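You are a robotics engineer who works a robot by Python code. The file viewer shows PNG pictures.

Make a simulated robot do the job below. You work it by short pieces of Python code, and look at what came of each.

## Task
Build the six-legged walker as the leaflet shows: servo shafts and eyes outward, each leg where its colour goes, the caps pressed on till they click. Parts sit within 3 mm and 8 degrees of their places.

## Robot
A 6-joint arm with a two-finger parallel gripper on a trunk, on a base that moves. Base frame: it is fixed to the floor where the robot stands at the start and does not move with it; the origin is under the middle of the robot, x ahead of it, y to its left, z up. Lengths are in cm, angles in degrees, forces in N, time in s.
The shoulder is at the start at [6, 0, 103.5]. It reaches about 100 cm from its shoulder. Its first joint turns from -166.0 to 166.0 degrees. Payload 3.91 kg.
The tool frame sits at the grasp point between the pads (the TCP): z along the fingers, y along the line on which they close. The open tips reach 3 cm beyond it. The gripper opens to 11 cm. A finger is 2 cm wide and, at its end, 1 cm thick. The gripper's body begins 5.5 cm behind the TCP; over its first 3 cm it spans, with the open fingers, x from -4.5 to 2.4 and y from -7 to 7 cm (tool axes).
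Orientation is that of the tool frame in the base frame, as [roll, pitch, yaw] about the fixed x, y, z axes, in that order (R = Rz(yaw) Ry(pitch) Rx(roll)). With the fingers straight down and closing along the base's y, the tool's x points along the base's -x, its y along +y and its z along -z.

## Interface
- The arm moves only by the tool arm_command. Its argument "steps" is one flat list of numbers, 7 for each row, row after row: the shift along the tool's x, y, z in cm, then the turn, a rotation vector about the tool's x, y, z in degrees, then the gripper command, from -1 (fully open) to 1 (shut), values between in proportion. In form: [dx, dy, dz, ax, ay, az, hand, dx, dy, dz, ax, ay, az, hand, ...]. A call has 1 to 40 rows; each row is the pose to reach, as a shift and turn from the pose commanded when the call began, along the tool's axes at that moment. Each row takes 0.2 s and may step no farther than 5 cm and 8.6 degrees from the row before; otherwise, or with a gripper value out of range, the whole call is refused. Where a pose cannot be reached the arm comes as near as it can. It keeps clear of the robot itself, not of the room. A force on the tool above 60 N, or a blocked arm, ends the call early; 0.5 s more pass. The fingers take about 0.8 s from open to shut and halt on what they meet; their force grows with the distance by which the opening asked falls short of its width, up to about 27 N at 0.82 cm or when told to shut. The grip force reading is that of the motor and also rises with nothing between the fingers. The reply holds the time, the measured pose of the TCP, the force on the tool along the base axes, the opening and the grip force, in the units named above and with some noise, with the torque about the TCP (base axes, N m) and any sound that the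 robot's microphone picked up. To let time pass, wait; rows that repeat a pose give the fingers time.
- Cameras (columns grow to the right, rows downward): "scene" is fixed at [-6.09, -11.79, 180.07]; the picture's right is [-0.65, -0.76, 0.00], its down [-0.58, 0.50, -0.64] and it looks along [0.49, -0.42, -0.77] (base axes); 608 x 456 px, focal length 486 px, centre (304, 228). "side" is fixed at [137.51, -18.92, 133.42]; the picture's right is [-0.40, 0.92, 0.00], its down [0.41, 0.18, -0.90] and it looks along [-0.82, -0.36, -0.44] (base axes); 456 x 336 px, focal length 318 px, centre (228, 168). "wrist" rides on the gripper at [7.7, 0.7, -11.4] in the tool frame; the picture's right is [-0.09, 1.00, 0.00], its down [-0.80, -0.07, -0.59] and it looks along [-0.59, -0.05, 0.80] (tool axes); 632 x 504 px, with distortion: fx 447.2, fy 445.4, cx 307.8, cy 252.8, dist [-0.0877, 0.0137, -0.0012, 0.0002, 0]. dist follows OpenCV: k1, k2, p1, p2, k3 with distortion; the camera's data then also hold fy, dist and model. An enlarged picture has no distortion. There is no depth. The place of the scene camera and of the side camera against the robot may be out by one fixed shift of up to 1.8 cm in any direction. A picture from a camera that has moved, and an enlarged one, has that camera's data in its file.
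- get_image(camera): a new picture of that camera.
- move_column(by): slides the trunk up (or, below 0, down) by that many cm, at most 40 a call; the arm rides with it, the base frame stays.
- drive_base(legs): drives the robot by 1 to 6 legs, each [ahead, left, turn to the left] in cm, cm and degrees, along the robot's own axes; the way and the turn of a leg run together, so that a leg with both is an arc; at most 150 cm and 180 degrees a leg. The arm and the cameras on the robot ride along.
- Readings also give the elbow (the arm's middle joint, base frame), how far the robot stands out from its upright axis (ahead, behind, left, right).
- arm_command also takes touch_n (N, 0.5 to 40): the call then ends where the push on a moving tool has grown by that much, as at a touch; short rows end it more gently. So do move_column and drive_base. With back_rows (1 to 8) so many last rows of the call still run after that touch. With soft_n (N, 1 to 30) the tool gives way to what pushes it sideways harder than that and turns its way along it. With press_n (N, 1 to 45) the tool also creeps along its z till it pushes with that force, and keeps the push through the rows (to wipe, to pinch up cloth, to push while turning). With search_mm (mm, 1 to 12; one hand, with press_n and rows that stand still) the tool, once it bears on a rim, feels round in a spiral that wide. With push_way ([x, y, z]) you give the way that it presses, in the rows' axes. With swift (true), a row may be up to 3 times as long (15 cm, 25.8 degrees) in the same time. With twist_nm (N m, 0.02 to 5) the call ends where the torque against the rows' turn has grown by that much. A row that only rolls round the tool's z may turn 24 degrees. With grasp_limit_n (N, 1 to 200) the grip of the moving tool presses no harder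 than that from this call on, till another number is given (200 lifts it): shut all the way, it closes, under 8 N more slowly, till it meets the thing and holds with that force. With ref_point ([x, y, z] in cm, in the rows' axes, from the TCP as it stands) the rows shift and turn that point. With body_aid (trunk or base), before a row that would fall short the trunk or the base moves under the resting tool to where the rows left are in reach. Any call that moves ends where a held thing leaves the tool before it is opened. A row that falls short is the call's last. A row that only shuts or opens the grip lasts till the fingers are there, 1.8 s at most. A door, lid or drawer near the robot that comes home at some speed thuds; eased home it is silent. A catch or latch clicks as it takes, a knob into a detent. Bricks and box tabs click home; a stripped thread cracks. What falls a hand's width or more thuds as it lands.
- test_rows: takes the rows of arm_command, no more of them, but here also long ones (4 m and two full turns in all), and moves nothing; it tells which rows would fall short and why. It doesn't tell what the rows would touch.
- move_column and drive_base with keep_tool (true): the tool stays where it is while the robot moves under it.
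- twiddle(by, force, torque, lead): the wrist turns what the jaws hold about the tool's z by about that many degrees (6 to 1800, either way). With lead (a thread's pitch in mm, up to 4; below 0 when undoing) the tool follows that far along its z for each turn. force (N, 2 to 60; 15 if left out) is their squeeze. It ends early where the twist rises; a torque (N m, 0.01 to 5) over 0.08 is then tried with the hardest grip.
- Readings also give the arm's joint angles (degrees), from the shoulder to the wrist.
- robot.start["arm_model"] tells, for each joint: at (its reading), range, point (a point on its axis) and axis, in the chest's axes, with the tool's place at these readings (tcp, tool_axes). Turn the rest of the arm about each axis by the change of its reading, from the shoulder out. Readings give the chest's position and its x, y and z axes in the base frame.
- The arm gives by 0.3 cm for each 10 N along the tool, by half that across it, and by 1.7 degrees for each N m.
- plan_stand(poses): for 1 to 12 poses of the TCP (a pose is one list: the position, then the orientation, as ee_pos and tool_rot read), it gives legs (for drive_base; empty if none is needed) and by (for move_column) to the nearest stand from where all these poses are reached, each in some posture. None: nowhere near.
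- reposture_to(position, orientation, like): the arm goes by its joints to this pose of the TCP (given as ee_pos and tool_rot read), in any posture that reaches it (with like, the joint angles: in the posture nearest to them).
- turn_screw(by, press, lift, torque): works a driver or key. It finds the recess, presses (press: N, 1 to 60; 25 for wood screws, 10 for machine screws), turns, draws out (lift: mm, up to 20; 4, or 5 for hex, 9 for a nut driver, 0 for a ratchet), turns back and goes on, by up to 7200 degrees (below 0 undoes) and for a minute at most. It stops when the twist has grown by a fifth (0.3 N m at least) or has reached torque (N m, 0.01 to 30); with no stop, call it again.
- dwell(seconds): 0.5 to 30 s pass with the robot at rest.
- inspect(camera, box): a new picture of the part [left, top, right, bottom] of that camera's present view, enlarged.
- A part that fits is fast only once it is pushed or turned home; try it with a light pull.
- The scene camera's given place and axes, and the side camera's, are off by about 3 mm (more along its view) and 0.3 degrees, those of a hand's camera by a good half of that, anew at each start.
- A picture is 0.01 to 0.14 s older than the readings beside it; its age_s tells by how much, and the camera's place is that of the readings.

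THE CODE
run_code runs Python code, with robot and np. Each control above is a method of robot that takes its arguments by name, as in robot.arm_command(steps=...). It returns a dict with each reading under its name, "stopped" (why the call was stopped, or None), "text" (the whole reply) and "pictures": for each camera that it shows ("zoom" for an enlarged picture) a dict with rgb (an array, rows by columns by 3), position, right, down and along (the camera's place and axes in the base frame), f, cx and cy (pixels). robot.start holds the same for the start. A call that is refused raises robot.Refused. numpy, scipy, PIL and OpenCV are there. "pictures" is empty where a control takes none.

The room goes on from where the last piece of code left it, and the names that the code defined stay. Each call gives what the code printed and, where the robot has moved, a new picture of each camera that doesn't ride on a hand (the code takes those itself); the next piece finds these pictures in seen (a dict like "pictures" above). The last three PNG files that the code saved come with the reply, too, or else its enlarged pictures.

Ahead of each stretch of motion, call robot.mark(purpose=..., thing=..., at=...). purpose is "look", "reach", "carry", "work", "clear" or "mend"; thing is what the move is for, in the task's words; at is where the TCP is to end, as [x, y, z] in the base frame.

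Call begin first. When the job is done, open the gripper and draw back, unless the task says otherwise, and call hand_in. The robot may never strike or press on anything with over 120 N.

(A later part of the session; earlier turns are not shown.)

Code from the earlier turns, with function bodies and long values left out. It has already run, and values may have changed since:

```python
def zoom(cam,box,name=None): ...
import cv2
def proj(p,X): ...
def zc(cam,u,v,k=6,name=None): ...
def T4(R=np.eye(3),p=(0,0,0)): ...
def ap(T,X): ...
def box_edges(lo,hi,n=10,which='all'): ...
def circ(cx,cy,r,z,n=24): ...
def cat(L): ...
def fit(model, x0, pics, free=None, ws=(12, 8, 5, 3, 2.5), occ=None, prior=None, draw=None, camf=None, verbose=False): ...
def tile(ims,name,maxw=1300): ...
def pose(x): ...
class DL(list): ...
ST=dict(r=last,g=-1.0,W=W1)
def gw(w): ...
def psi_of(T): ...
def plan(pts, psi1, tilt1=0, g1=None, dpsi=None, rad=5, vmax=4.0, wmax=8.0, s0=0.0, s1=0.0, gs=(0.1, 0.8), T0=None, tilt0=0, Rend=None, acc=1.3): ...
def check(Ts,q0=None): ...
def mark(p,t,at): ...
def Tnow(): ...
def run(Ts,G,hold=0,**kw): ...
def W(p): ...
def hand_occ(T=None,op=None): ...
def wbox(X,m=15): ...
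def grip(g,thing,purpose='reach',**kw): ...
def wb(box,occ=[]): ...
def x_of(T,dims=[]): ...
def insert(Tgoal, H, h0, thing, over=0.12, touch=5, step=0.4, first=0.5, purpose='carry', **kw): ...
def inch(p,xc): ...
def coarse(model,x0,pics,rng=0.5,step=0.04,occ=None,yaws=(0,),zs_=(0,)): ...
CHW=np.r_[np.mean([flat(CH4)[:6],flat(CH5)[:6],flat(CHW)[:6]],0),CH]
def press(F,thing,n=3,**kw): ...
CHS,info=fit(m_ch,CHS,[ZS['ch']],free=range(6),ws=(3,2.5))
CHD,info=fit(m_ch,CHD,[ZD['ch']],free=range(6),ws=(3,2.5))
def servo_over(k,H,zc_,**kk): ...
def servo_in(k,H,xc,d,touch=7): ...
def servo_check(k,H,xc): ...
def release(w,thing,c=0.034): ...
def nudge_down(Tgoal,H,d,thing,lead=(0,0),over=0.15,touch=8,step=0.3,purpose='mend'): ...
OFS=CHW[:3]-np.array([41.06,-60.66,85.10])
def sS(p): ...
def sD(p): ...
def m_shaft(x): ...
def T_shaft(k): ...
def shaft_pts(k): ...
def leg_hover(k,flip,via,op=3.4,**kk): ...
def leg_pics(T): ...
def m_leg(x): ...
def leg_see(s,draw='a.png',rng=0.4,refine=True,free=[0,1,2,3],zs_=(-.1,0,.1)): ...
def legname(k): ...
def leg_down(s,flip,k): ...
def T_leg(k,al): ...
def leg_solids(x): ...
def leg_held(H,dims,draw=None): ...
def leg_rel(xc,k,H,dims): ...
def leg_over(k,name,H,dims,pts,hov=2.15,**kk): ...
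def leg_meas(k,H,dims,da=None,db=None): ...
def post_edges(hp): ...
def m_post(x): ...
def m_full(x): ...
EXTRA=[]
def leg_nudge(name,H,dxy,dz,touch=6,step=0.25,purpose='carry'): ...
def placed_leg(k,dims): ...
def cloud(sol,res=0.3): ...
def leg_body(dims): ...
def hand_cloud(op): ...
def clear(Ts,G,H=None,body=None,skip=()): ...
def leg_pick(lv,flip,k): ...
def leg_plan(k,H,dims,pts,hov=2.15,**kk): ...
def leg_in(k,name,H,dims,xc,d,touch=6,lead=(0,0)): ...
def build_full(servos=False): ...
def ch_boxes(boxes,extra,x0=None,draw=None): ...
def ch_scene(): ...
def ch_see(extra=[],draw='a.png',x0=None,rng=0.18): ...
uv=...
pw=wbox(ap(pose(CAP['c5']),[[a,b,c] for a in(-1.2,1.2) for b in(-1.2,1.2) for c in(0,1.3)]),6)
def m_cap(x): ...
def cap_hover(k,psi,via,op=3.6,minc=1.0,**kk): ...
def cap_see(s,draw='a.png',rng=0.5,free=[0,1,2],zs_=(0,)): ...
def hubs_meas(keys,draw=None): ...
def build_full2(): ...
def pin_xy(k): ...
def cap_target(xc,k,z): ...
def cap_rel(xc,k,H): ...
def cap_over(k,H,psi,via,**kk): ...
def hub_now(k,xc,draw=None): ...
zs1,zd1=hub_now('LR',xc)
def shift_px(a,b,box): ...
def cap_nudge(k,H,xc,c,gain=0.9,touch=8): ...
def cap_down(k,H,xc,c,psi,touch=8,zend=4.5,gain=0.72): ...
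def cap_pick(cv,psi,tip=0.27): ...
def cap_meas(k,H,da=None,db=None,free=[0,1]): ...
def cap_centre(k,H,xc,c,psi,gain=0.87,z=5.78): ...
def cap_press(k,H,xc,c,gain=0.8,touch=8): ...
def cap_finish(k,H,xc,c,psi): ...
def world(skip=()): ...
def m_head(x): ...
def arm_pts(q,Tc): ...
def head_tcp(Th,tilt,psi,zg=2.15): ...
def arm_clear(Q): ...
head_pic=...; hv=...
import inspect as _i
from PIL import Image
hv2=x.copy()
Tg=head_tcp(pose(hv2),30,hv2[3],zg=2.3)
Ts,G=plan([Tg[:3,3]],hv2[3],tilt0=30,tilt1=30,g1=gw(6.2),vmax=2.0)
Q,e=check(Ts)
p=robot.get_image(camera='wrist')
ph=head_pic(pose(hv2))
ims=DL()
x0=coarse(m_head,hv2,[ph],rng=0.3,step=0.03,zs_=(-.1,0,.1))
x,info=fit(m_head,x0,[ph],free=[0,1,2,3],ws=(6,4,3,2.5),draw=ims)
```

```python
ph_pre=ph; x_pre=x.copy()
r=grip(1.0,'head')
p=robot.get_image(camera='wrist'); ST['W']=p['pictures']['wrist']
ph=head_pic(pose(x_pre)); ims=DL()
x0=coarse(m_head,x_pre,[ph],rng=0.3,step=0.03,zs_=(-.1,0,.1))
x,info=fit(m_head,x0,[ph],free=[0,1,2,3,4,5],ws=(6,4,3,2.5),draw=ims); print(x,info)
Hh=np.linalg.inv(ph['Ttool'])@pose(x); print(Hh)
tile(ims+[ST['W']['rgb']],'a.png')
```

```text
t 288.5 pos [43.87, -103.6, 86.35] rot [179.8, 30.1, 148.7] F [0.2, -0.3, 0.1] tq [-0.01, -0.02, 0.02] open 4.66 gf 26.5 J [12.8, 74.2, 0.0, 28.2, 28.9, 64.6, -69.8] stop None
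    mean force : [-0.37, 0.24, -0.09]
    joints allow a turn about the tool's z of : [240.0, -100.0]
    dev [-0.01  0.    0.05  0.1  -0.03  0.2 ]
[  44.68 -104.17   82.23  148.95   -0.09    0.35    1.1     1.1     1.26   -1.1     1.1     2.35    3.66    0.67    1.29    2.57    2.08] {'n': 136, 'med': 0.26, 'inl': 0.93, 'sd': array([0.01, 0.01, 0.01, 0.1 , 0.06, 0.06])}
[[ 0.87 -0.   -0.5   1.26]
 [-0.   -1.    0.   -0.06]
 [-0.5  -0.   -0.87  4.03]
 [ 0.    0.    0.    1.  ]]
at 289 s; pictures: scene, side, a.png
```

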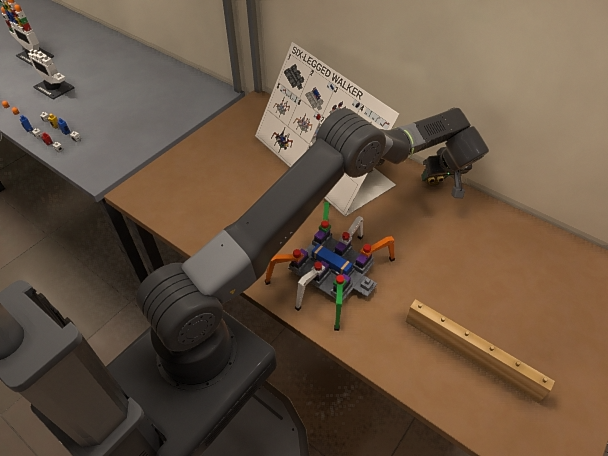

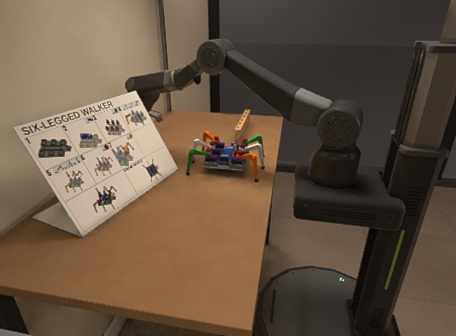

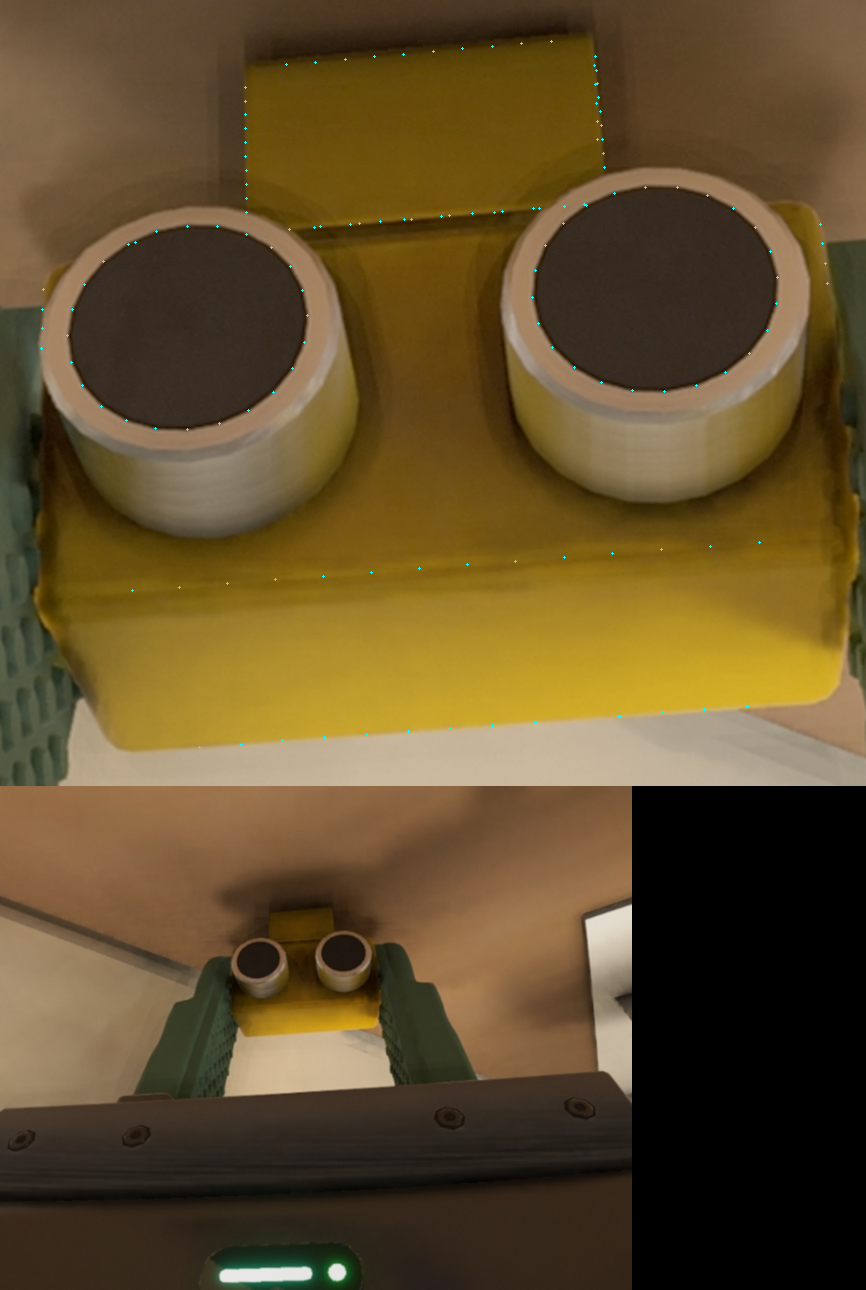

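```python
hvH=x.copy()
Tgoal=pose(np.r_[CHW[:4],0.08,0.08])@T4(np.eye(3),(10,0,1.39))
Th=T4(np.eye(3),(0,0,1.75))@Tgoal@np.linalg.inv(Hh); print(Th, psi_of(Th))
body=m_head(hvH)[3][:2]+[('b',(1.1,-2.15,1.7),(2.1,2.15,3.4))]
P0=Tnow()[:3,3]; Pe=Th[:3,3]
pts=[P0+[-0.5,0.5,7], [32,-82,99.5], Pe+[-0.5,-0.5,6.5], Pe]
Ts,G=plan(pts,psi_of(Th),tilt0=30,tilt1=30,Rend=Th[:3,:3],rad=6,s0=3,s1=4)
Q,e=check(Ts); arm_clear(Q); clear(Ts,G,Hh,body)
print(np.array([T[:3,3] for T in Ts]).round(1))
```

```text
[[ -0.85  -0.21   0.49  30.29]
 [ -0.18   0.98   0.1  -63.78]
 [ -0.5   -0.    -0.87  92.21]
 [  0.     0.     0.     1.  ]] -167.89983212739168
rows 17 ik err 0.0 q end [  33.   40.   90.   27.   69. -137.] min [  13.   36.   28.   26.   66. -137.] max [ 33.  74.  90.  31.  79. -69.]
arm-leaflet [10.1 10.6 12.6 15.1 16.5 17.6 19.3 21.4 23.6 25.6 27.5 29.4 31.5 32.7 32.4 31.9 31.7]
clearance [9.  9.  8.7 7.9 7.9 9.  9.  9.  6.6 4.9 3.5 3.3 4.1 4.  3.  1.4 0.7]
[[  43.8 -103.6   87.4]
 [  43.7 -103.4   89.7]
 [  42.8 -101.9   92.7]
 [  41.2  -99.    94.5]
 [  39.4  -95.7   95.5]
 [  37.7  -92.5   96.4]
 [  35.9  -89.2   97.4]
 [  34.2  -86.    98.3]
 [  32.7  -82.5   99. ]
 [  31.7  -78.8   99.3]
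 [  31.1  -75.1   99.2]
 [  30.7  -71.3   99. ]
 [  30.2  -67.5   98.6]
 [  30.   -64.7   96.9]
 [  30.1  -64.    94.6]
 [  30.2  -63.8   92.9]
 [  30.3  -63.8   92.2]]
at 289 s; pictures: none, as the robot has not moved
```

```python
mark('carry','head',Pe); r=run(Ts,G)
p=robot.get_image(camera='wrist'); ST['W']=p['pictures']['wrist']
xh=np.r_[x_of(Tnow()@Hh),hvH[6:]]
ph=head_pic(pose(xh)); ims=DL()
x,info=fit(m_head,xh,[ph],free=[0,1,2,3,4,5],ws=(5,3,2.5),draw=ims); print(x,info); xh=x.copy()
Hh2=np.linalg.inv(ph['Ttool'])@pose(x); print(Hh2)
occH=[('T',pose(xh),[('b',(-1.15,-1.15,-0.05),(1.15,1.15,1.4)),('b',(-1.15,-2.4,1.2),(1.15,2.4,3.8)),('b',(1.1,-2.2,1.65),(2.15,2.2,3.45))])]
xc=ch_see(occH,draw='a.png')
rel=np.linalg.inv(pose(xc)@T4(np.eye(3),(10,0,1.39)))@pose(xh); print(x_of(rel))
Image.fromarray(ST['W']['rgb']).save('w.png')
```

```text
t 292.4 pos [30.26, -63.79, 92.23] rot [179.9, 29.9, -167.8] F [0.8, -0.7, -1.0] tq [0.0, -0.01, 0.01] open 4.66 gf 26.7 J [32.7, 40.4, 0.0, 90.1, 26.4, 69.3, -137.3] stop None
    joints allow a turn about the tool's z of : [310.0, -30.0]
    dev [-0.01  0.01  0.04 -0.2  -0.05 -0.11]
[  31.17  -63.63   88.12 -167.69   -0.08    0.37    1.1     1.1     1.26   -1.1     1.1     2.35    3.66    0.67    1.29    2.57    2.08] {'n': 128, 'med': 0.3, 'inl': 0.84, 'sd': array([0.01, 0.  , 0.01, 0.1 , 0.07, 0.07])}
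[[ 0.87 -0.   -0.49  1.26]
 [-0.   -1.   -0.   -0.05]
 [-0.49  0.   -0.87  4.01]
 [ 0.    0.    0.    1.  ]]
chassis [  40.83  -61.71   84.86 -167.9     0.08    0.08] 293 0.64 0.73 [0.01 0.   0.   0.01]
[-0.16 -0.15  1.89  0.21 -0.16  0.29]
at 292 s; pictures: scene, side, a.png, w.png
```

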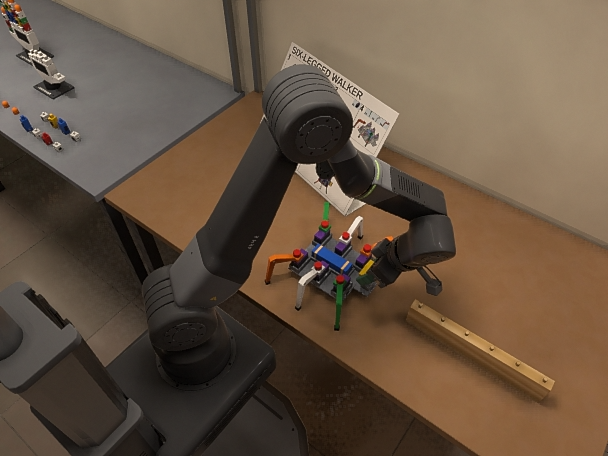

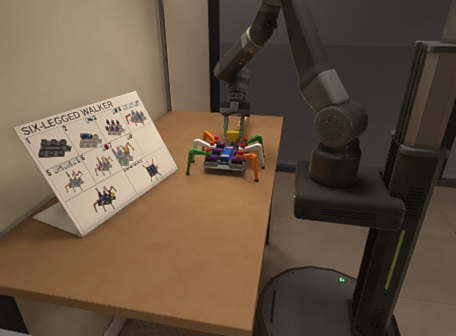

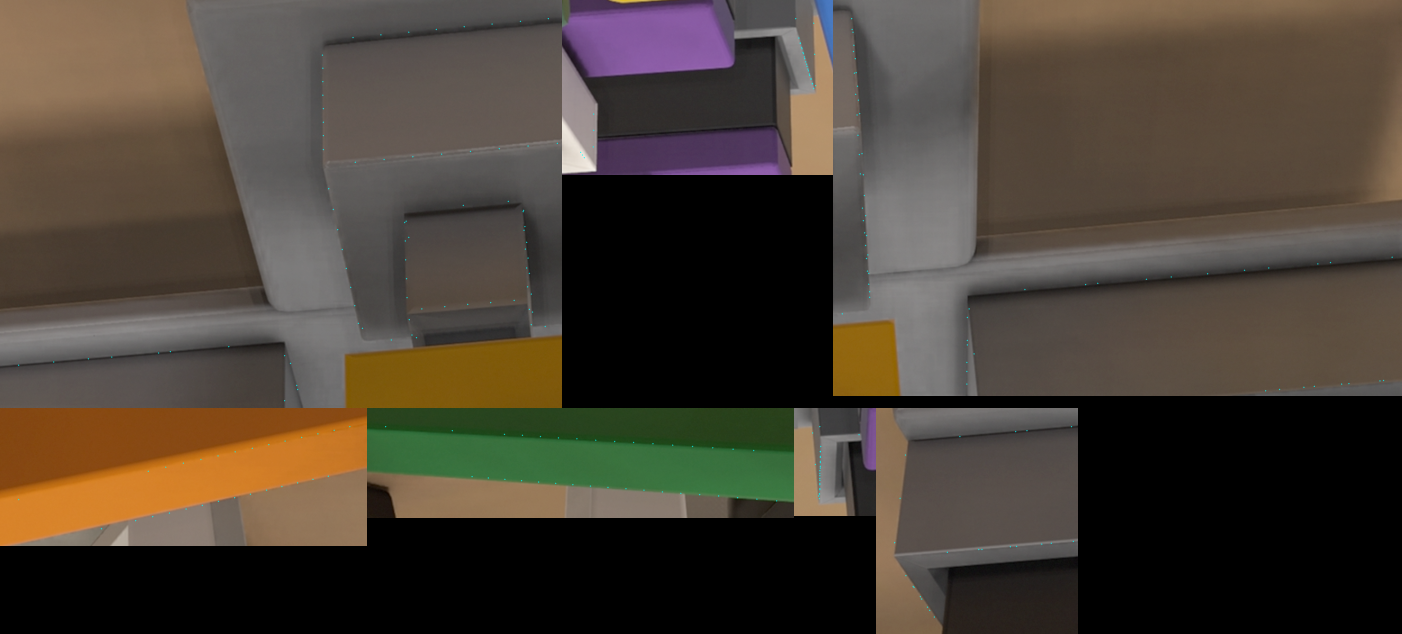

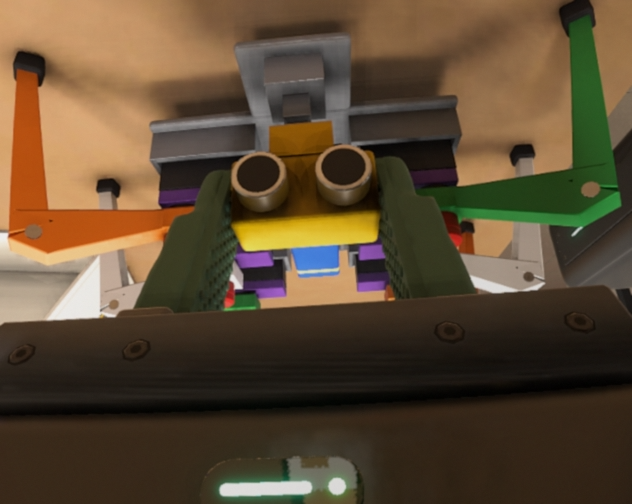

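```python
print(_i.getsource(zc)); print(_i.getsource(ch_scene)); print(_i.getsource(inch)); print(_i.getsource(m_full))
sp=seen['scene']; uv=proj(sp,(Tgoal[:3,3]+[0,0,2]-sS)[None])[0]; uv2=proj(sp,(Tgoal[:3,3]+[0,0,2])[None])[0]; print(uv,uv2,sS)
zs1=zc('scene',366,281,6)
Image.fromarray(zs1['rgb']).save('s.png')
pw=wb([245,30,355,160]); Image.fromarray((255*(pw['rgb']/255.)**0.7).astype(np.uint8)).save('w.png')
```

```text
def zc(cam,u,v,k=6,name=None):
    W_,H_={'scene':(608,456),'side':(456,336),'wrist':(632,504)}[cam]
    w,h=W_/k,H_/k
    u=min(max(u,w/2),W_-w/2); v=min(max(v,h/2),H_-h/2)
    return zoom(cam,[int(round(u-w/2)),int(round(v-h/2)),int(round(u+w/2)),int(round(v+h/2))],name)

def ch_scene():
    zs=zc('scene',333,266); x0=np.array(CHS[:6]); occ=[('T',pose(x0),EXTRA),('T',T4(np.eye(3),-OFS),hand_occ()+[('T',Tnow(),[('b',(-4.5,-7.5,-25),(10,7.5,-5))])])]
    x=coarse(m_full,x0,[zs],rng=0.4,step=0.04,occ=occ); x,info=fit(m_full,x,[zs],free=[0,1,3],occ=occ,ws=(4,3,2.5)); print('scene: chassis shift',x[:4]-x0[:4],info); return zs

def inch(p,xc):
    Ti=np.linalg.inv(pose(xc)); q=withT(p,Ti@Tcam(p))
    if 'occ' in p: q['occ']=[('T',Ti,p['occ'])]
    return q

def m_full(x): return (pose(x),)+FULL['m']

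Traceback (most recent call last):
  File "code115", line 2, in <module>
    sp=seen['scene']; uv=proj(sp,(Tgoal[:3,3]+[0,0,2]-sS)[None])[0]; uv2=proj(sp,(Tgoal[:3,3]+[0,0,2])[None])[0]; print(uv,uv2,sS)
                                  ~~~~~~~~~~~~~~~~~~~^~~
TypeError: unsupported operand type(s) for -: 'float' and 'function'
at 292 s; pictures: none, as the robot has not moved
```

```python
print(CHS, CHD, OFS)
zs1=zc('scene',366,281,6)
Image.fromarray((255*(zs1['rgb']/255.)**0.7).astype(np.uint8)).resize((1216,912),Image.BICUBIC).save('s.png')
pw=wb([245,30,355,160]); Image.fromarray((255*(pw['rgb']/255.)**0.7).astype(np.uint8)).save('w.png')
```

```text
[  41.    -60.61   85.21 -167.83   -0.07   -0.23    1.4     2.4     1.03    2.04    1.49    5.4     1.8     5.04    1.44    0.99    0.11] [  41.31  -61.16   85.2  -167.77    0.18   -0.02    1.4     2.4     1.03    2.04    1.49    5.4     1.8     5.04    1.44    0.99    0.11] [-0.09 -0.89 -0.14]
at 292 s; pictures: s.png, w.png
```

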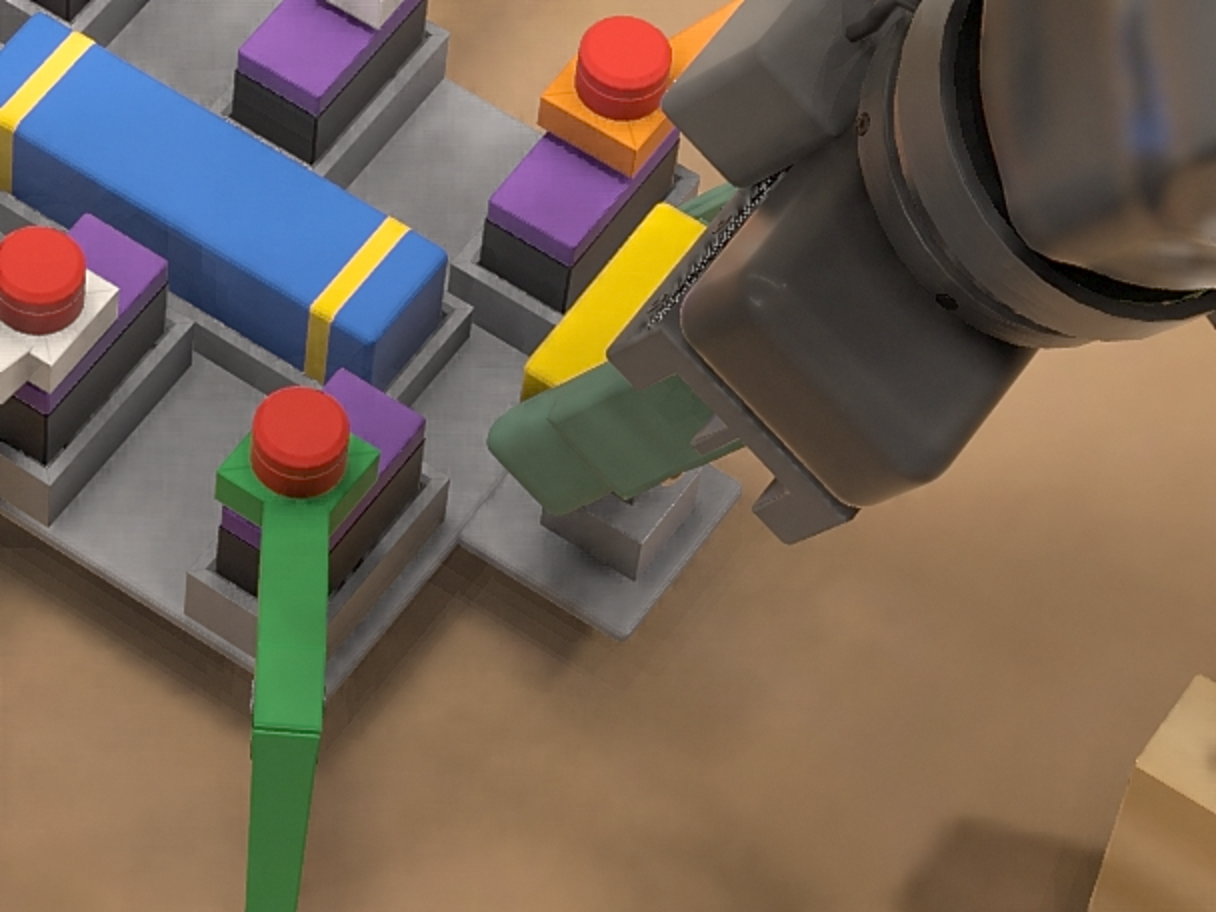

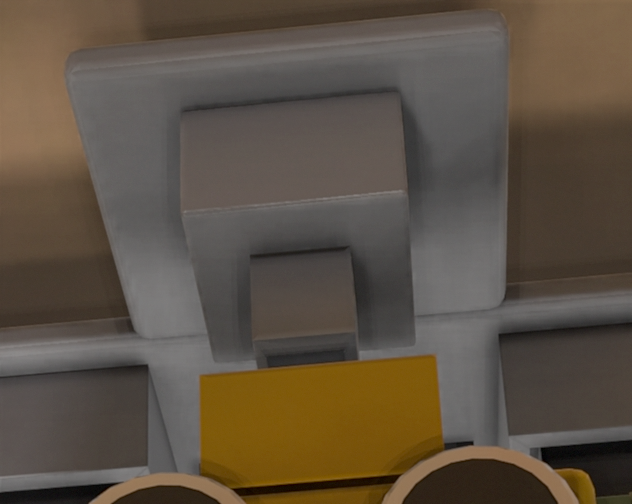

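```python
x0=np.array(CHS[:6]); x0[4:6]=[-0.07,-0.23]
hand=[('T',T4(np.eye(3),-OFS),hand_occ()+[('T',Tnow(),[('b',(-4.5,-7.5,-25),(10,7.5,-5))])])]
occ=[('T',pose(x0),EXTRA)]+hand+[('T',T4(np.eye(3),-OFS),occH)]
ims=DL()
xs,info=fit(m_full,coarse(m_full,x0,[zs1],rng=0.3,step=0.03,occ=occ),[zs1],free=[0,1,3],occ=occ,ws=(4,3,2.5),draw=ims); print(xs,info)
relc=np.linalg.inv(pose(xc))@pose(xh)
Ths=pose(xs)@relc
im=cv2.resize((255*(zs1['rgb']/255.)**0.7).astype(np.uint8),None,fx=3,fy=3,interpolation=cv2.INTER_CUBIC)
T_,P_,_,_=m_head(np.r_[x_of(Ths),hvH[6:]])
for a in proj(zs1,ap(T_,P_)): cv2.circle(im,(int(round((a[0]+.5)*3-.5)),int(round((a[1]+.5)*3-.5))),2,(255,0,0),-1)
Pp=np.vstack([box_edges((8.9,-1.1,0),(11.1,1.1,1.39),n=8)[0],box_edges((9.5,-.5,1.39),(10.5,.5,2.45),n=5)[0]])
for a in proj(zs1,ap(pose(xs),Pp)): cv2.circle(im,(int(round((a[0]+.5)*3-.5)),int(round((a[1]+.5)*3-.5))),2,(0,255,255),-1)
Image.fromarray(im[240:960,680:1200]).resize((1040,1440),Image.BICUBIC).save('s.png')
# local wrist fit on pedestal and post
def m_post(x):
    a,h,b,h2=x[6:10]
    b1=((10-a,-a,0),(10+a,a,h)); b2=((10-b,-b,h),(10+b,b,h2)); P,Tn=cat([box_edges(*b1,n=14),box_edges(*b2,n=8)]); return pose(x),P,Tn,[('b',*b1),('b',*b2)]
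pw['occ']=hand_occ()+occH; ims=DL()
xp,info=fit(m_post,np.r_[xc[:6],1.1,1.39,0.5,2.45],[pw],free=[0,1,2,7,8,9],ws=(6,4,3,2.5),draw=ims); print(xp,info)
print(x_of(np.linalg.inv(pose(xp)@T4(np.eye(3),(10,0,xp[7])))@pose(xh)))
xp2,info=fit(m_post,np.r_[xc[:6],1.1,1.39,0.5,2.45],[pw],free=[0,1,6,7,8,9],ws=(6,4,3,2.5)); print(xp2,info)
print(x_of(np.linalg.inv(pose(xp2)@T4(np.eye(3),(10,0,xp2[7])))@pose(xh)))
tile(ims,'a.png')
```

```text
[  41.01  -60.62   85.21 -167.89   -0.07   -0.23] {'n': 370, 'med': 0.27, 'inl': 0.96, 'sd': array([0.  , 0.01, 0.03])}
[  40.88  -61.71   84.81 -167.9     0.08    0.08    1.1     1.36    0.5     2.51] {'n': 168, 'med': 0.32, 'inl': 0.87, 'sd': array([0.01, 0.  , 0.01, 0.  , 0.  , 0.01])}
[-0.11 -0.15  1.96  0.21 -0.16  0.29]
[  40.83  -61.71   84.86 -167.9     0.08    0.08    1.1     1.36    0.5     2.5 ] {'n': 168, 'med': 0.32, 'inl': 0.87, 'sd': array([0., 0., 0., 0., 0., 0.])}
[-0.16 -0.15  1.92  0.21 -0.16  0.29]
at 292 s; pictures: s.png, a.png
```

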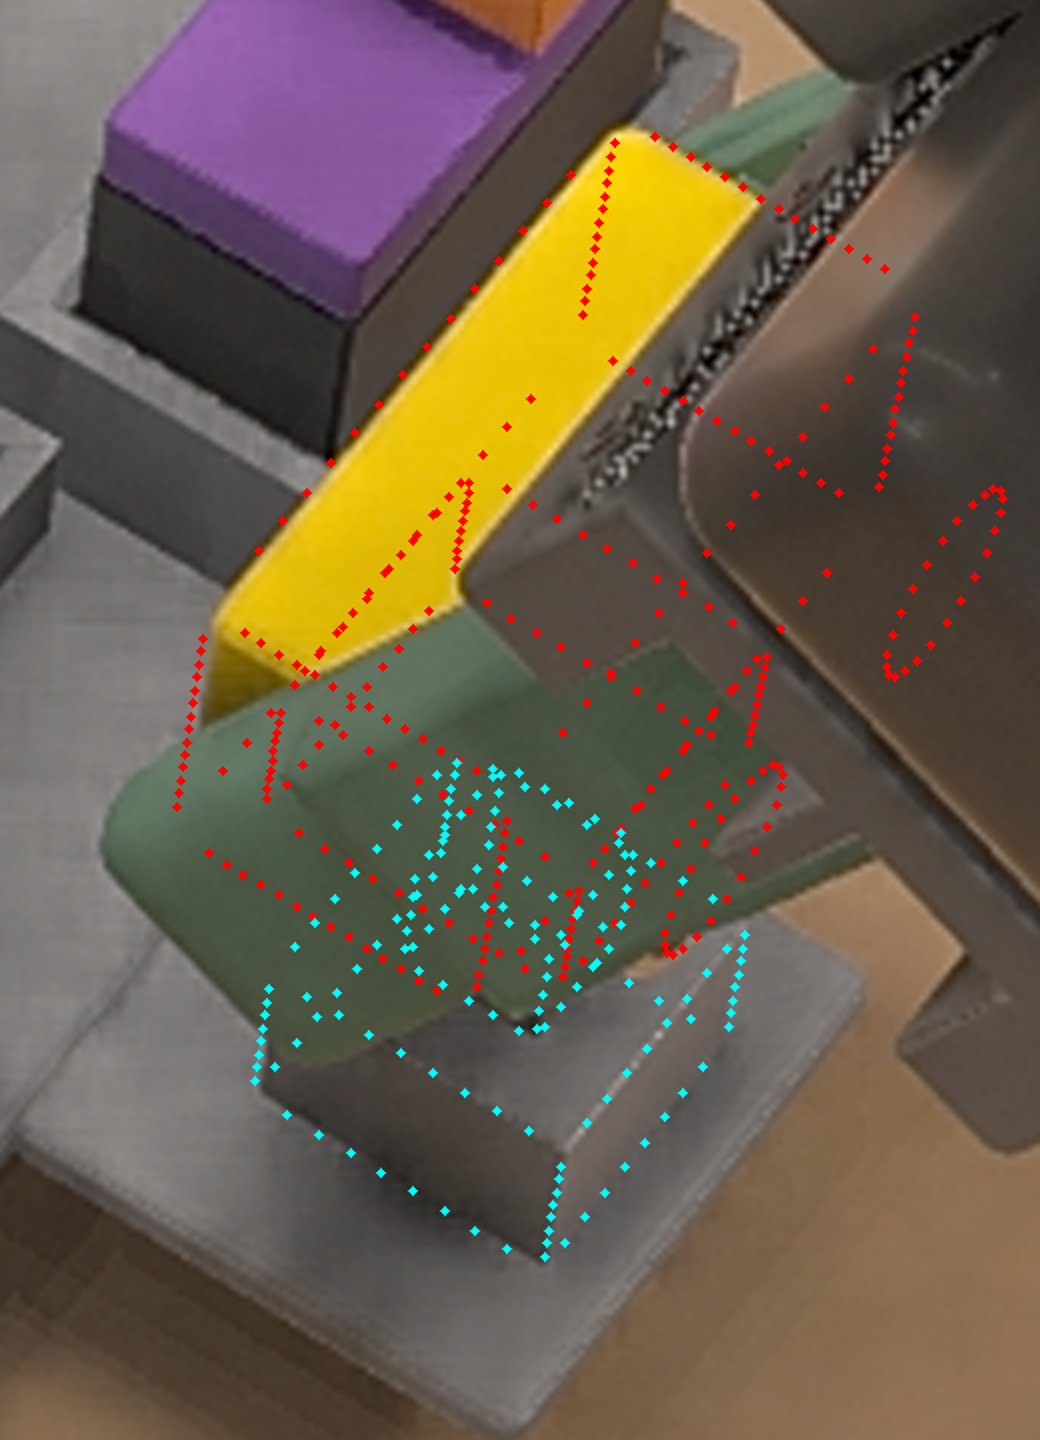

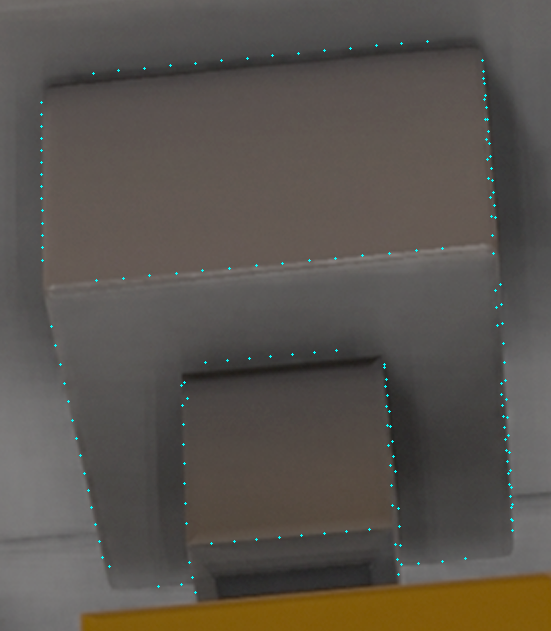

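```python
Tgoal=pose(xc)@T4(np.eye(3),(10-0.04-0.015,-0.02,1.36))
r=insert(Tgoal,Hh2,1.92,'head',over=0.15,touch=5,step=0.4,first=0.45)
print(r['text'][-300:])
def head_rel(draw='a.png'):
    p=robot.get_image(camera='wrist'); ST['W']=p['pictures']['wrist']
    xh=np.r_[x_of(Tnow()@Hh2),hvH[6:]]
    ph=head_pic(pose(xh)); ims=DL()
    xh,info=fit(m_head,xh,[ph],free=[0,1,2,3,4,5],ws=(5,3,2.5),draw=ims); print('head',xh[:6],info['med'],info['inl'])
    H=np.linalg.inv(ph['Ttool'])@pose(xh); print('in hand',x_of(np.linalg.inv(Hh2)@H))
    oc=[('T',pose(xh),[('b',(-1.15,-1.15,-0.05),(1.15,1.15,1.4)),('b',(-1.15,-2.4,1.2),(1.15,2.4,3.8)),('b',(1.1,-2.2,1.65),(2.15,2.2,3.45))])]
    xc_=ch_see(oc,draw=None,x0=xc,rng=0.3)
    rel=x_of(np.linalg.inv(pose(xc_)@T4(np.eye(3),(10,0,1.36)))@pose(xh)); print('rel',rel)
    pw=wbox(ap(pose(xc_),[[a,b,c] for a in(8.5,12.2) for b in(-2.5,2.5) for c in(0,4)]),5)
    Image.fromarray((255*(pw['rgb']/255.)**0.7).astype(np.uint8)).save(draw)
    return xh,xc_,H,rel
xh,xc2,H3,rel=head_rel()
```

```text
t 294.6 pos [30.22, -63.97, 90.56] rot [-179.9, 29.7, -168.2] F [-0.1, 0.4, -0.8] tq [0.01, -0.04, -0.01] open 4.66 gf 27.2 J [32.8, 42.4, 0.0, 90.3, 26.8, 66.8, -138.1] stop stopped in row 7: the force on the tool changed by as much as was asked; the commanded pose now lies on the row's line, as far along as the tool got
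    joints allow a turn about the tool's z of : [310.0, -30.0]
    stopped in row 7 : the force on the tool changed by as much as was asked; the commanded pose now lies on the row's line, as far along as the tool got
 [52.3, 28.0, 28.0, 36.2]
chest position: [41.2, -19.08, 103.49]
chest axes: [[0.1989, -0.98, -0.0009], [0.98, 0.1989, 0.001], [-0.0008, -0.0011, 1.0]]
stopped in row 7: the force on the tool changed by as much as was asked; the commanded pose now lies on the row's line, as far along as the tool got
head [  31.1   -63.82   86.42 -168.07    0.07    0.06] 0.25 0.85
in hand [ 0.01 -0.    0.    0.05 -0.01 -0.05]
chassis [  40.93  -61.68   84.94 -167.87    0.08    0.08] 196 0.57 0.78 [0.01 0.   0.   0.01]
rel [ 0.06  0.03  0.13 -0.2  -0.01 -0.02]
at 295 s; pictures: scene, side, a.png
```

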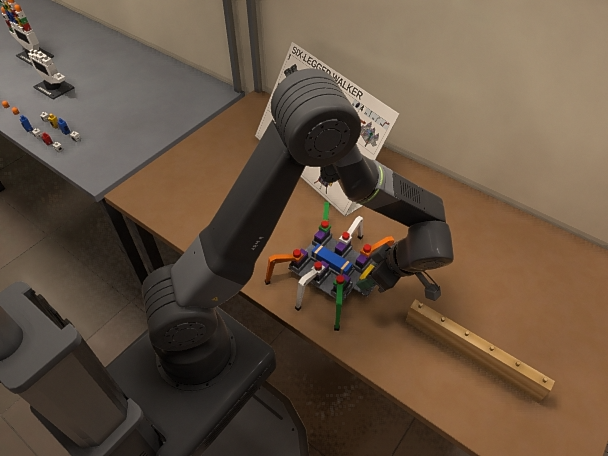

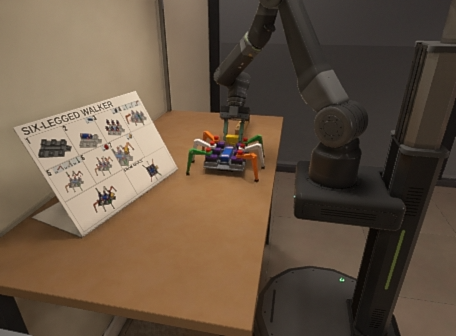

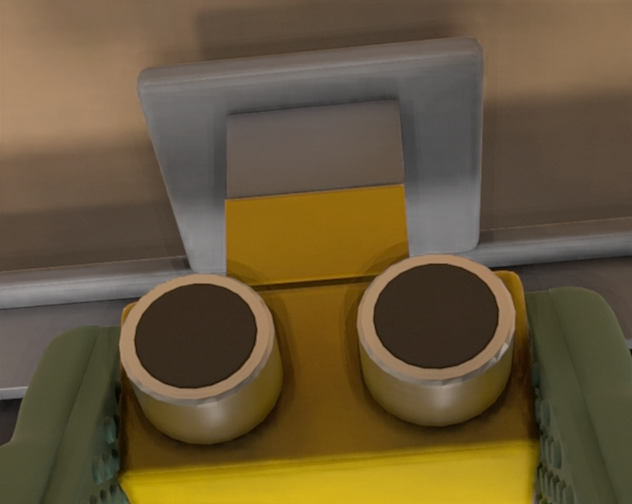

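```python
z1=zoom('side',[20,110,96,166]); z2=zoom('side',[90,90,166,146]); z3=zoom('side',[45,150,121,206]); z4=zoom('side',[100,130,176,186]); z5=zoom('side',[70,170,146,226])
tile([cv2.resize(z['rgb'],None,fx=1.4,fy=1.4,interpolation=cv2.INTER_CUBIC) for z in(z1,z2,z3,z4,z5)],'a.png',1400)
```

```text
at 295 s; pictures: a.png
```

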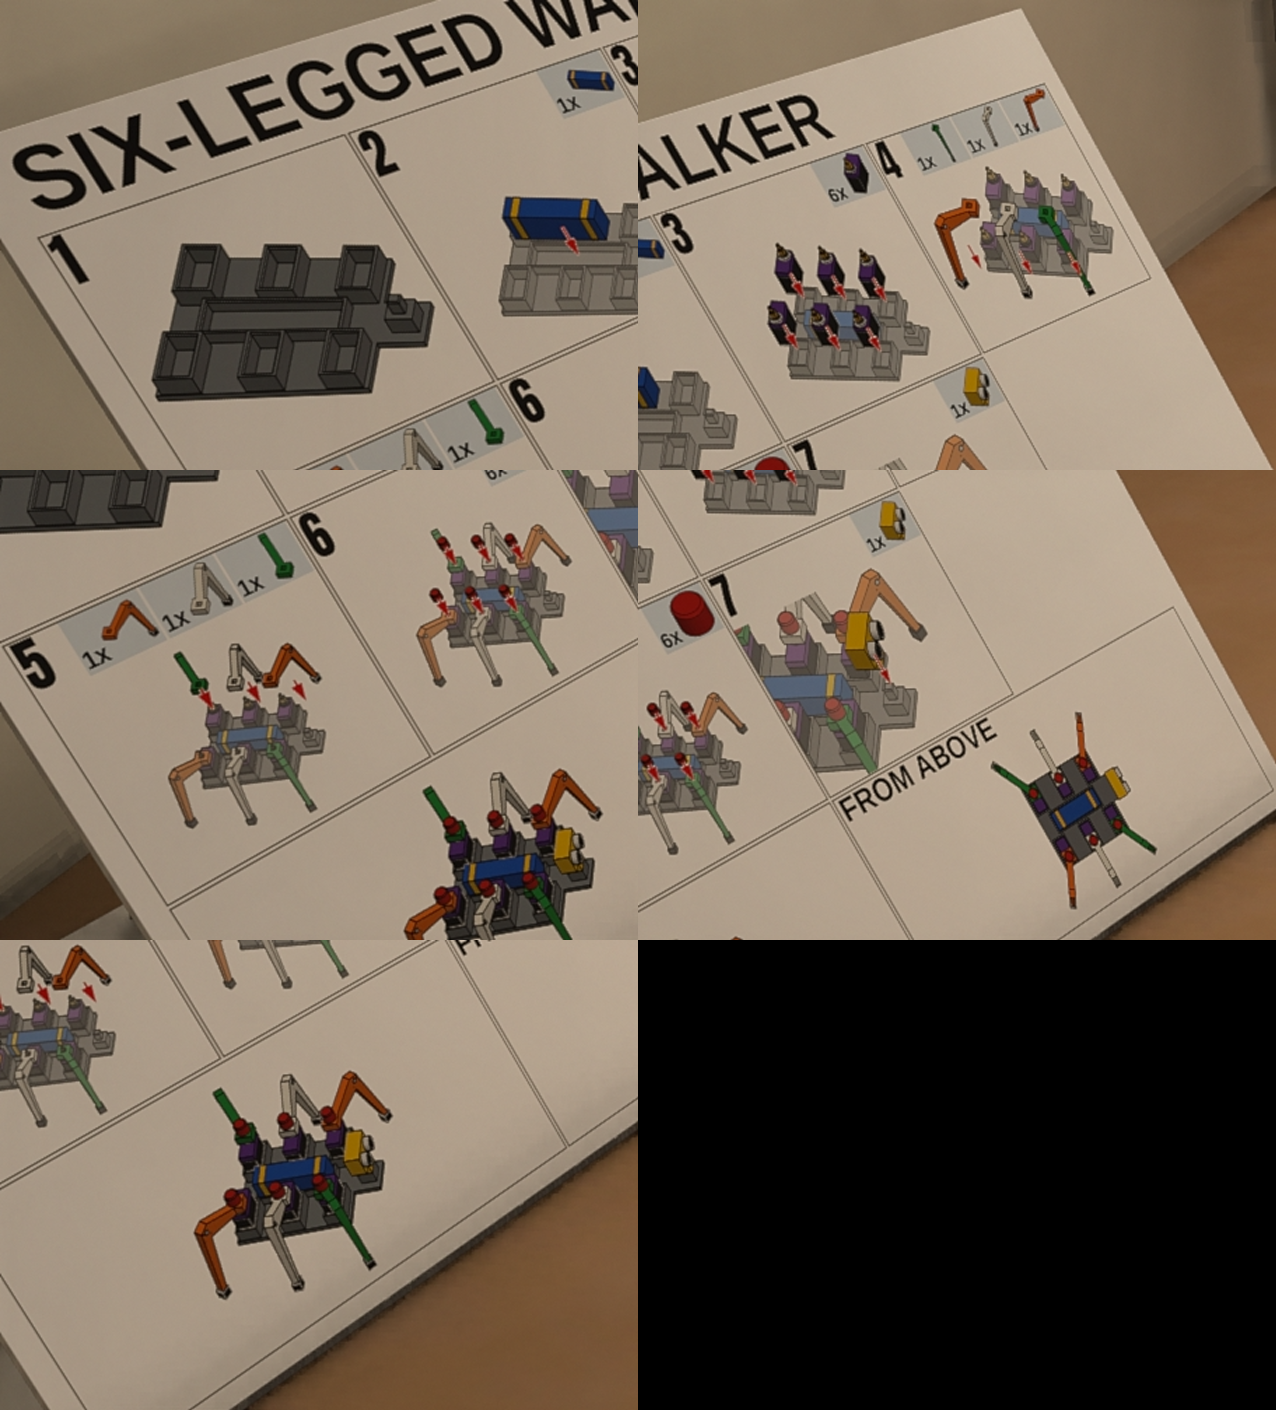

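```python
way=(Tnow()[:3,:3].T@np.array([0,0,-1.])).round(3).tolist(); print(way)
r=press(8,'head',n=3,push_way=way)
print(r['text'][-200:])
xh,xc2,H3,rel=head_rel()
```

```text
[0.494, 0.002, 0.869]
t 295.4 pos [30.2, -63.97, 90.54] rot [-179.8, 29.9, -168.2] F [-1.6, -1.8, 7.1] tq [0.02, -0.1, -0.03] open 4.66 gf 27.0 J [32.9, 42.6, 0.0, 90.2, 27.0, 67.0, -138.3] stop None
    mean force : [-0.19, -0.14, 6.87]
    joints allow a turn about the tool's z of : [310.0, -30.0]
x, y, heading: [41.52, -19.16, -78.6]
stands out: [52.3, 28.0, 28.0, 36.3]
chest position: [41.21, -19.06, 103.51]
chest axes: [[0.199, -0.98, -0.0007], [0.98, 0.199, 0.0009], [-0.0007, -0.0008, 1.0]]
head [  31.15  -63.86   86.36 -168.14    0.13    0.38] 0.27 0.83
in hand [-0.   -0.   -0.    0.04 -0.01 -0.02]
chassis [  40.95  -61.74   84.9  -167.89    0.08    0.08] 196 0.44 0.79 [0.   0.   0.   0.01]
rel [ 0.03  0.02  0.12 -0.25  0.05  0.3 ]
at 295 s; pictures: scene, side, a.png
```

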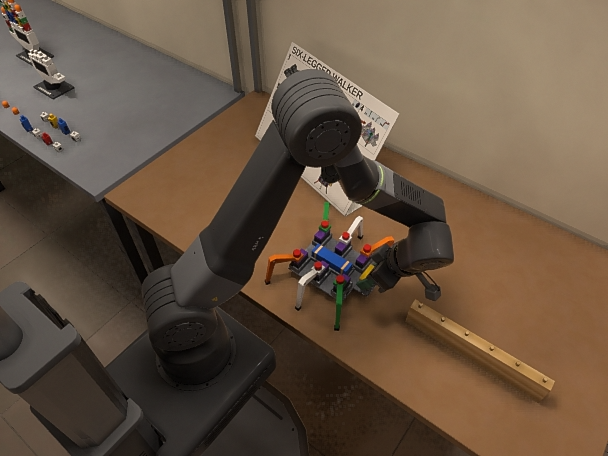

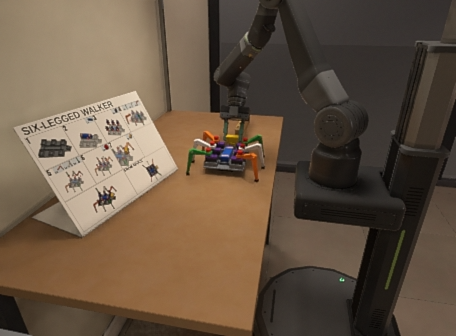

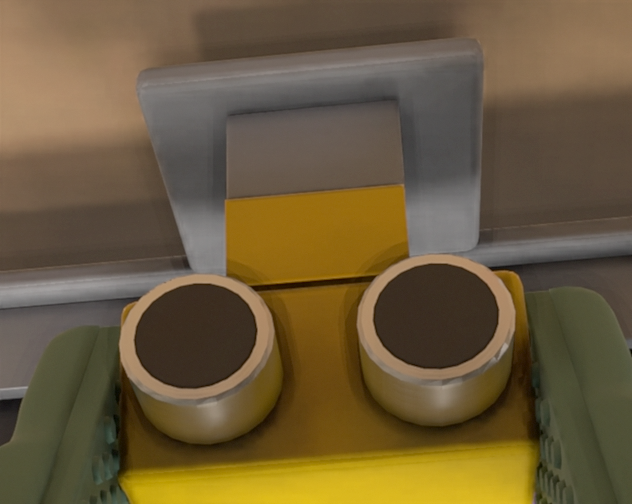

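```python
T0=Tnow(); zt=T0[:3,2]
pts=[T0[:3,3]-5*zt, T0[:3,3]-9*zt+[0,0,12]]
Ts,G=plan(pts,psi_of(T0),tilt0=30,tilt1=30,g1=gw(6.4),rad=4); G=[gw(6.4)]*len(G)
Q,e=check(Ts); arm_clear(Q); c=clear([T0]+Ts,[gw(6.4)]*(len(Ts)+1))
if c.min()>0.5 and e<0.2:
    r=release(6.4,'head')
    Ts,G=plan(pts,psi_of(T0),tilt0=30,tilt1=30,g1=gw(8.0),gs=(0.5,0.95),rad=4)
    mark('clear','head',pts[-1]); r=run(Ts,G)
    zs=zc('scene',333,268,3.5); zd=zc('side',228,155,4.5)
    p=robot.get_image(camera='wrist'); ST['W']=p['pictures']['wrist']
    tile([cv2.resize(z['rgb'],None,fx=1.5,fy=1.5,interpolation=cv2.INTER_CUBIC) for z in(zs,zd)]+[ST['W']['rgb']],'a.png',1600)
```

```text
rows 9 ik err 0.0 q end [  37.   29.   75.   24.   95. -129.] min [  33.   29.   75.   24.   68. -138.] max [  37.   42.   90.   27.   95. -129.]
arm-leaflet [31.7 32.9 34.3 35.7 36.9 38.  38.8 39.3 39.6]
clearance [1.8 2.  2.8 4.3 6.8 9.  9.  9.  9.  9. ]
t 296.3 pos [30.22, -64.0, 90.36] rot [-180.0, 29.5, -168.3] F [0.7, 0.0, 0.5] tq [-0.02, 0.01, -0.02] open 6.39 gf 0.2 J [32.7, 42.4, 0.0, 90.4, 26.8, 66.6, -138.0] stop None
    joints allow a turn about the tool's z of : [310.0, -30.0]
    dev [-0.01  0.01 -0.04 -0.12  0.41  0.09]
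t 298.9 pos [25.86, -64.79, 110.38] rot [179.9, 29.5, -168.3] F [-0.6, 0.1, -0.4] tq [-0.01, -0.02, 0.01] open 8.0 gf 0.1 J [36.8, 28.3, 0.0, 74.7, 23.2, 95.4, -128.7] stop None
    joints allow a turn about the tool's z of : [300.0, -40.0]
    dev [ 0.03  0.09  0.07 -0.05  0.43  0.01]
at 299 s; pictures: scene, side, a.png
```

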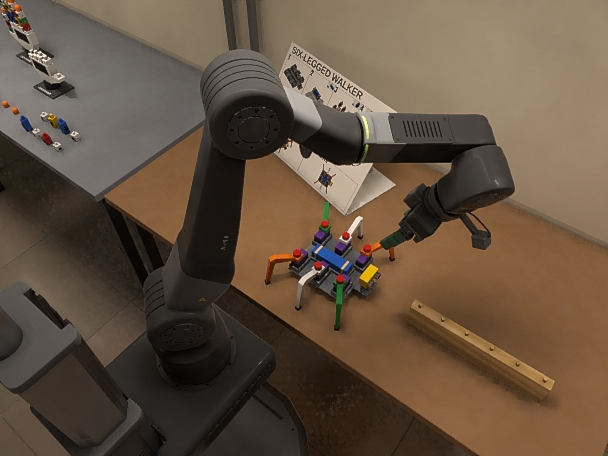

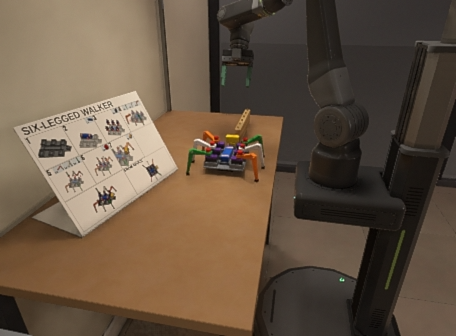

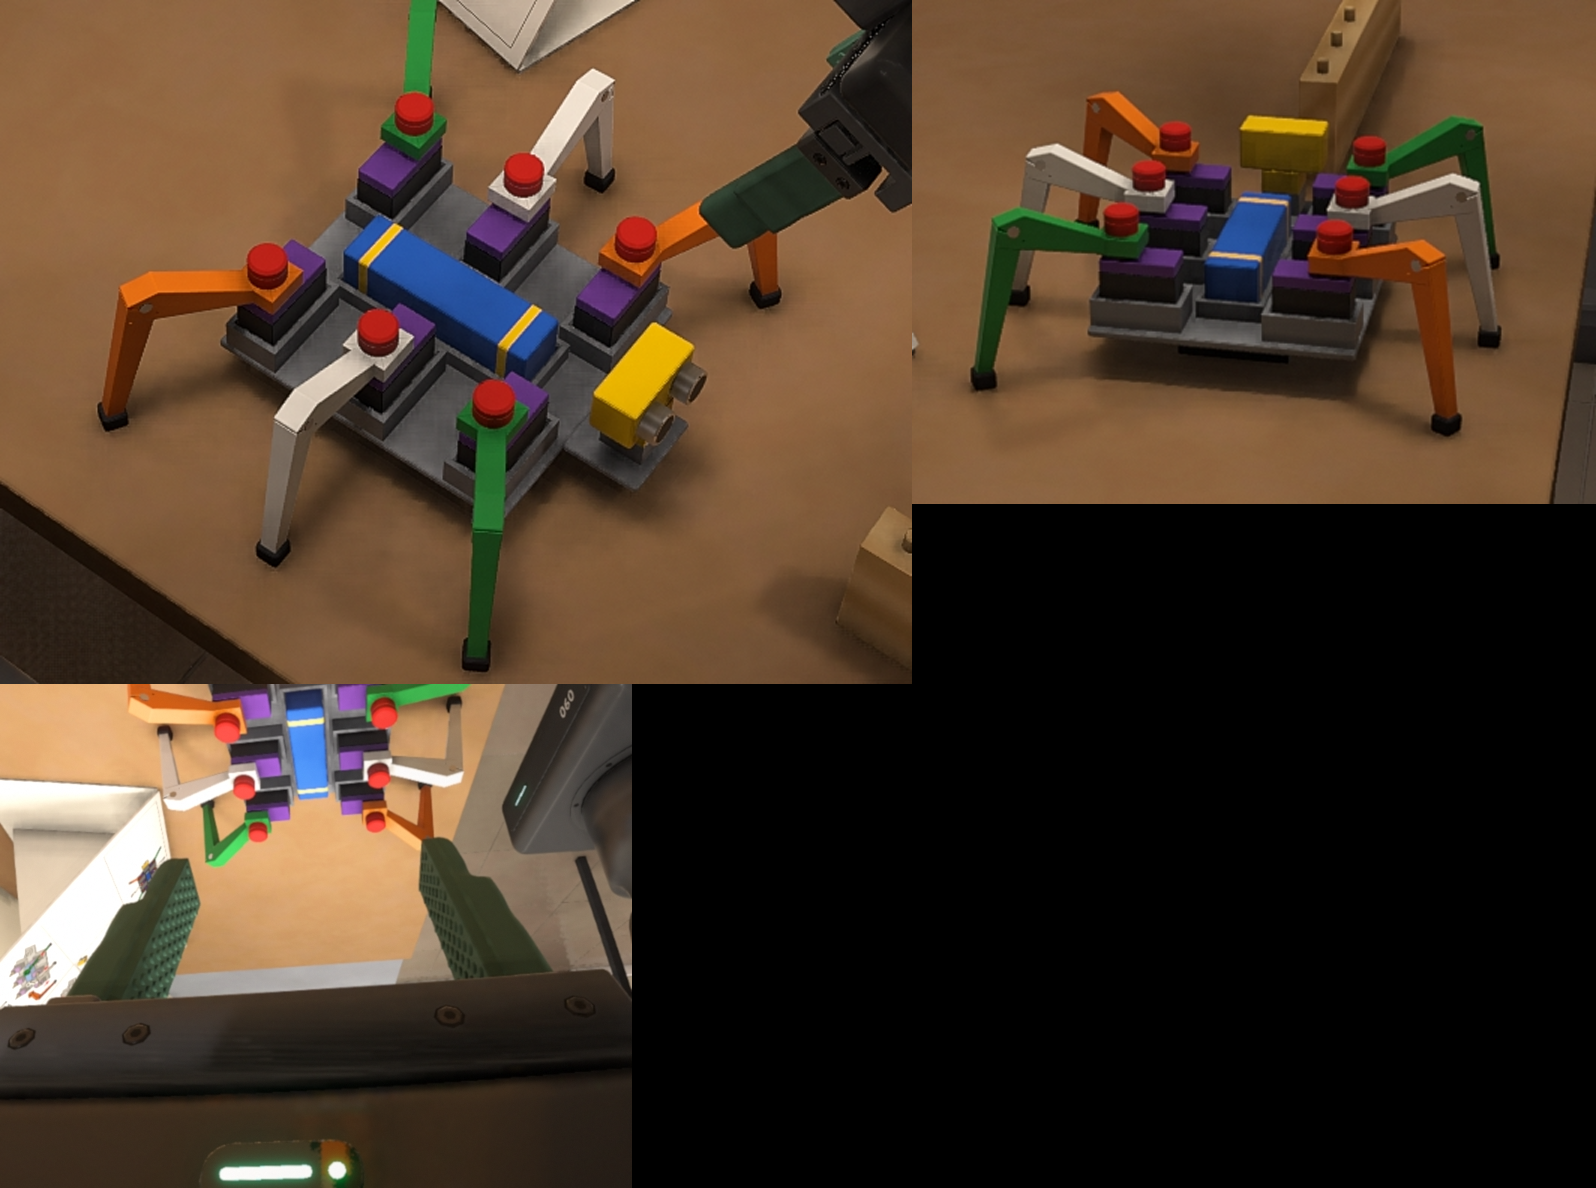

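```python
za=zc('scene',352,276,6); zb=zc('scene',318,250,6); zd=zc('side',228,155,6)
handS=[('T',T4(np.eye(3),-OFS),hand_occ()+[('T',Tnow(),[('b',(-4.5,-7.5,-25),(10,7.5,-5))])])]
HB=[('b',(8.85,-2.4,1.36),(12.1,2.4,5.2))]
x0=np.array(CHS[:6]); xs,info=fit(m_full,x0,[za,zb],free=[0,1,3],occ=[('T',pose(x0),EXTRA+HB)]+handS,ws=(4,3,2.5)); print('scene chassis shift',xs[:4]-x0[:4],info['med'],info['inl'])
x0=np.array(CHD[:6]); xd,info=fit(m_full,x0,[zd],free=[1,2,3],occ=[('T',pose(x0),EXTRA+HB)],ws=(4,3,2.5)); print('side chassis shift',xd[:4]-x0[:4],info['med'],info['inl'])
PA=[inch(za,xs),inch(zb,xs),inch(zd,xd)]
ims=DL(); xf,info=fit(m_head,np.r_[10,0,1.42,0,0,0,hvH[6:]],[PA[0],PA[2]],free=[0,1,2,3,4,5],occ=EXTRA,ws=(4,3,2.5),draw=ims); print('head',xf[:6],info)
def m_top(x):
    P,Tn=circ(0,0,x[6],0,30); return pose(x),P,Tn,[]
caps=[s for s in EXTRA if s[0]=='c']; print(EXTRA)
tile([cv2.resize(z['rgb'],None,fx=1.3,fy=1.3,interpolation=cv2.INTER_CUBIC) for z in(za,zb,zd)]+list(ims),'a.png',1600)
```

```text
scene chassis shift [ 0.01 -0.    0.   -0.07] 0.32 0.91
side chassis shift [ 0.   -0.   -0.02  0.01] 0.38 0.91
head [9.98 0.05 1.49 1.14 0.96 0.13] {'n': 356, 'med': 0.47, 'inl': 0.82, 'sd': array([0.01, 0.01, 0.01, 0.16, 0.24, 0.22])}
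[]
at 299 s; pictures: a.png
```

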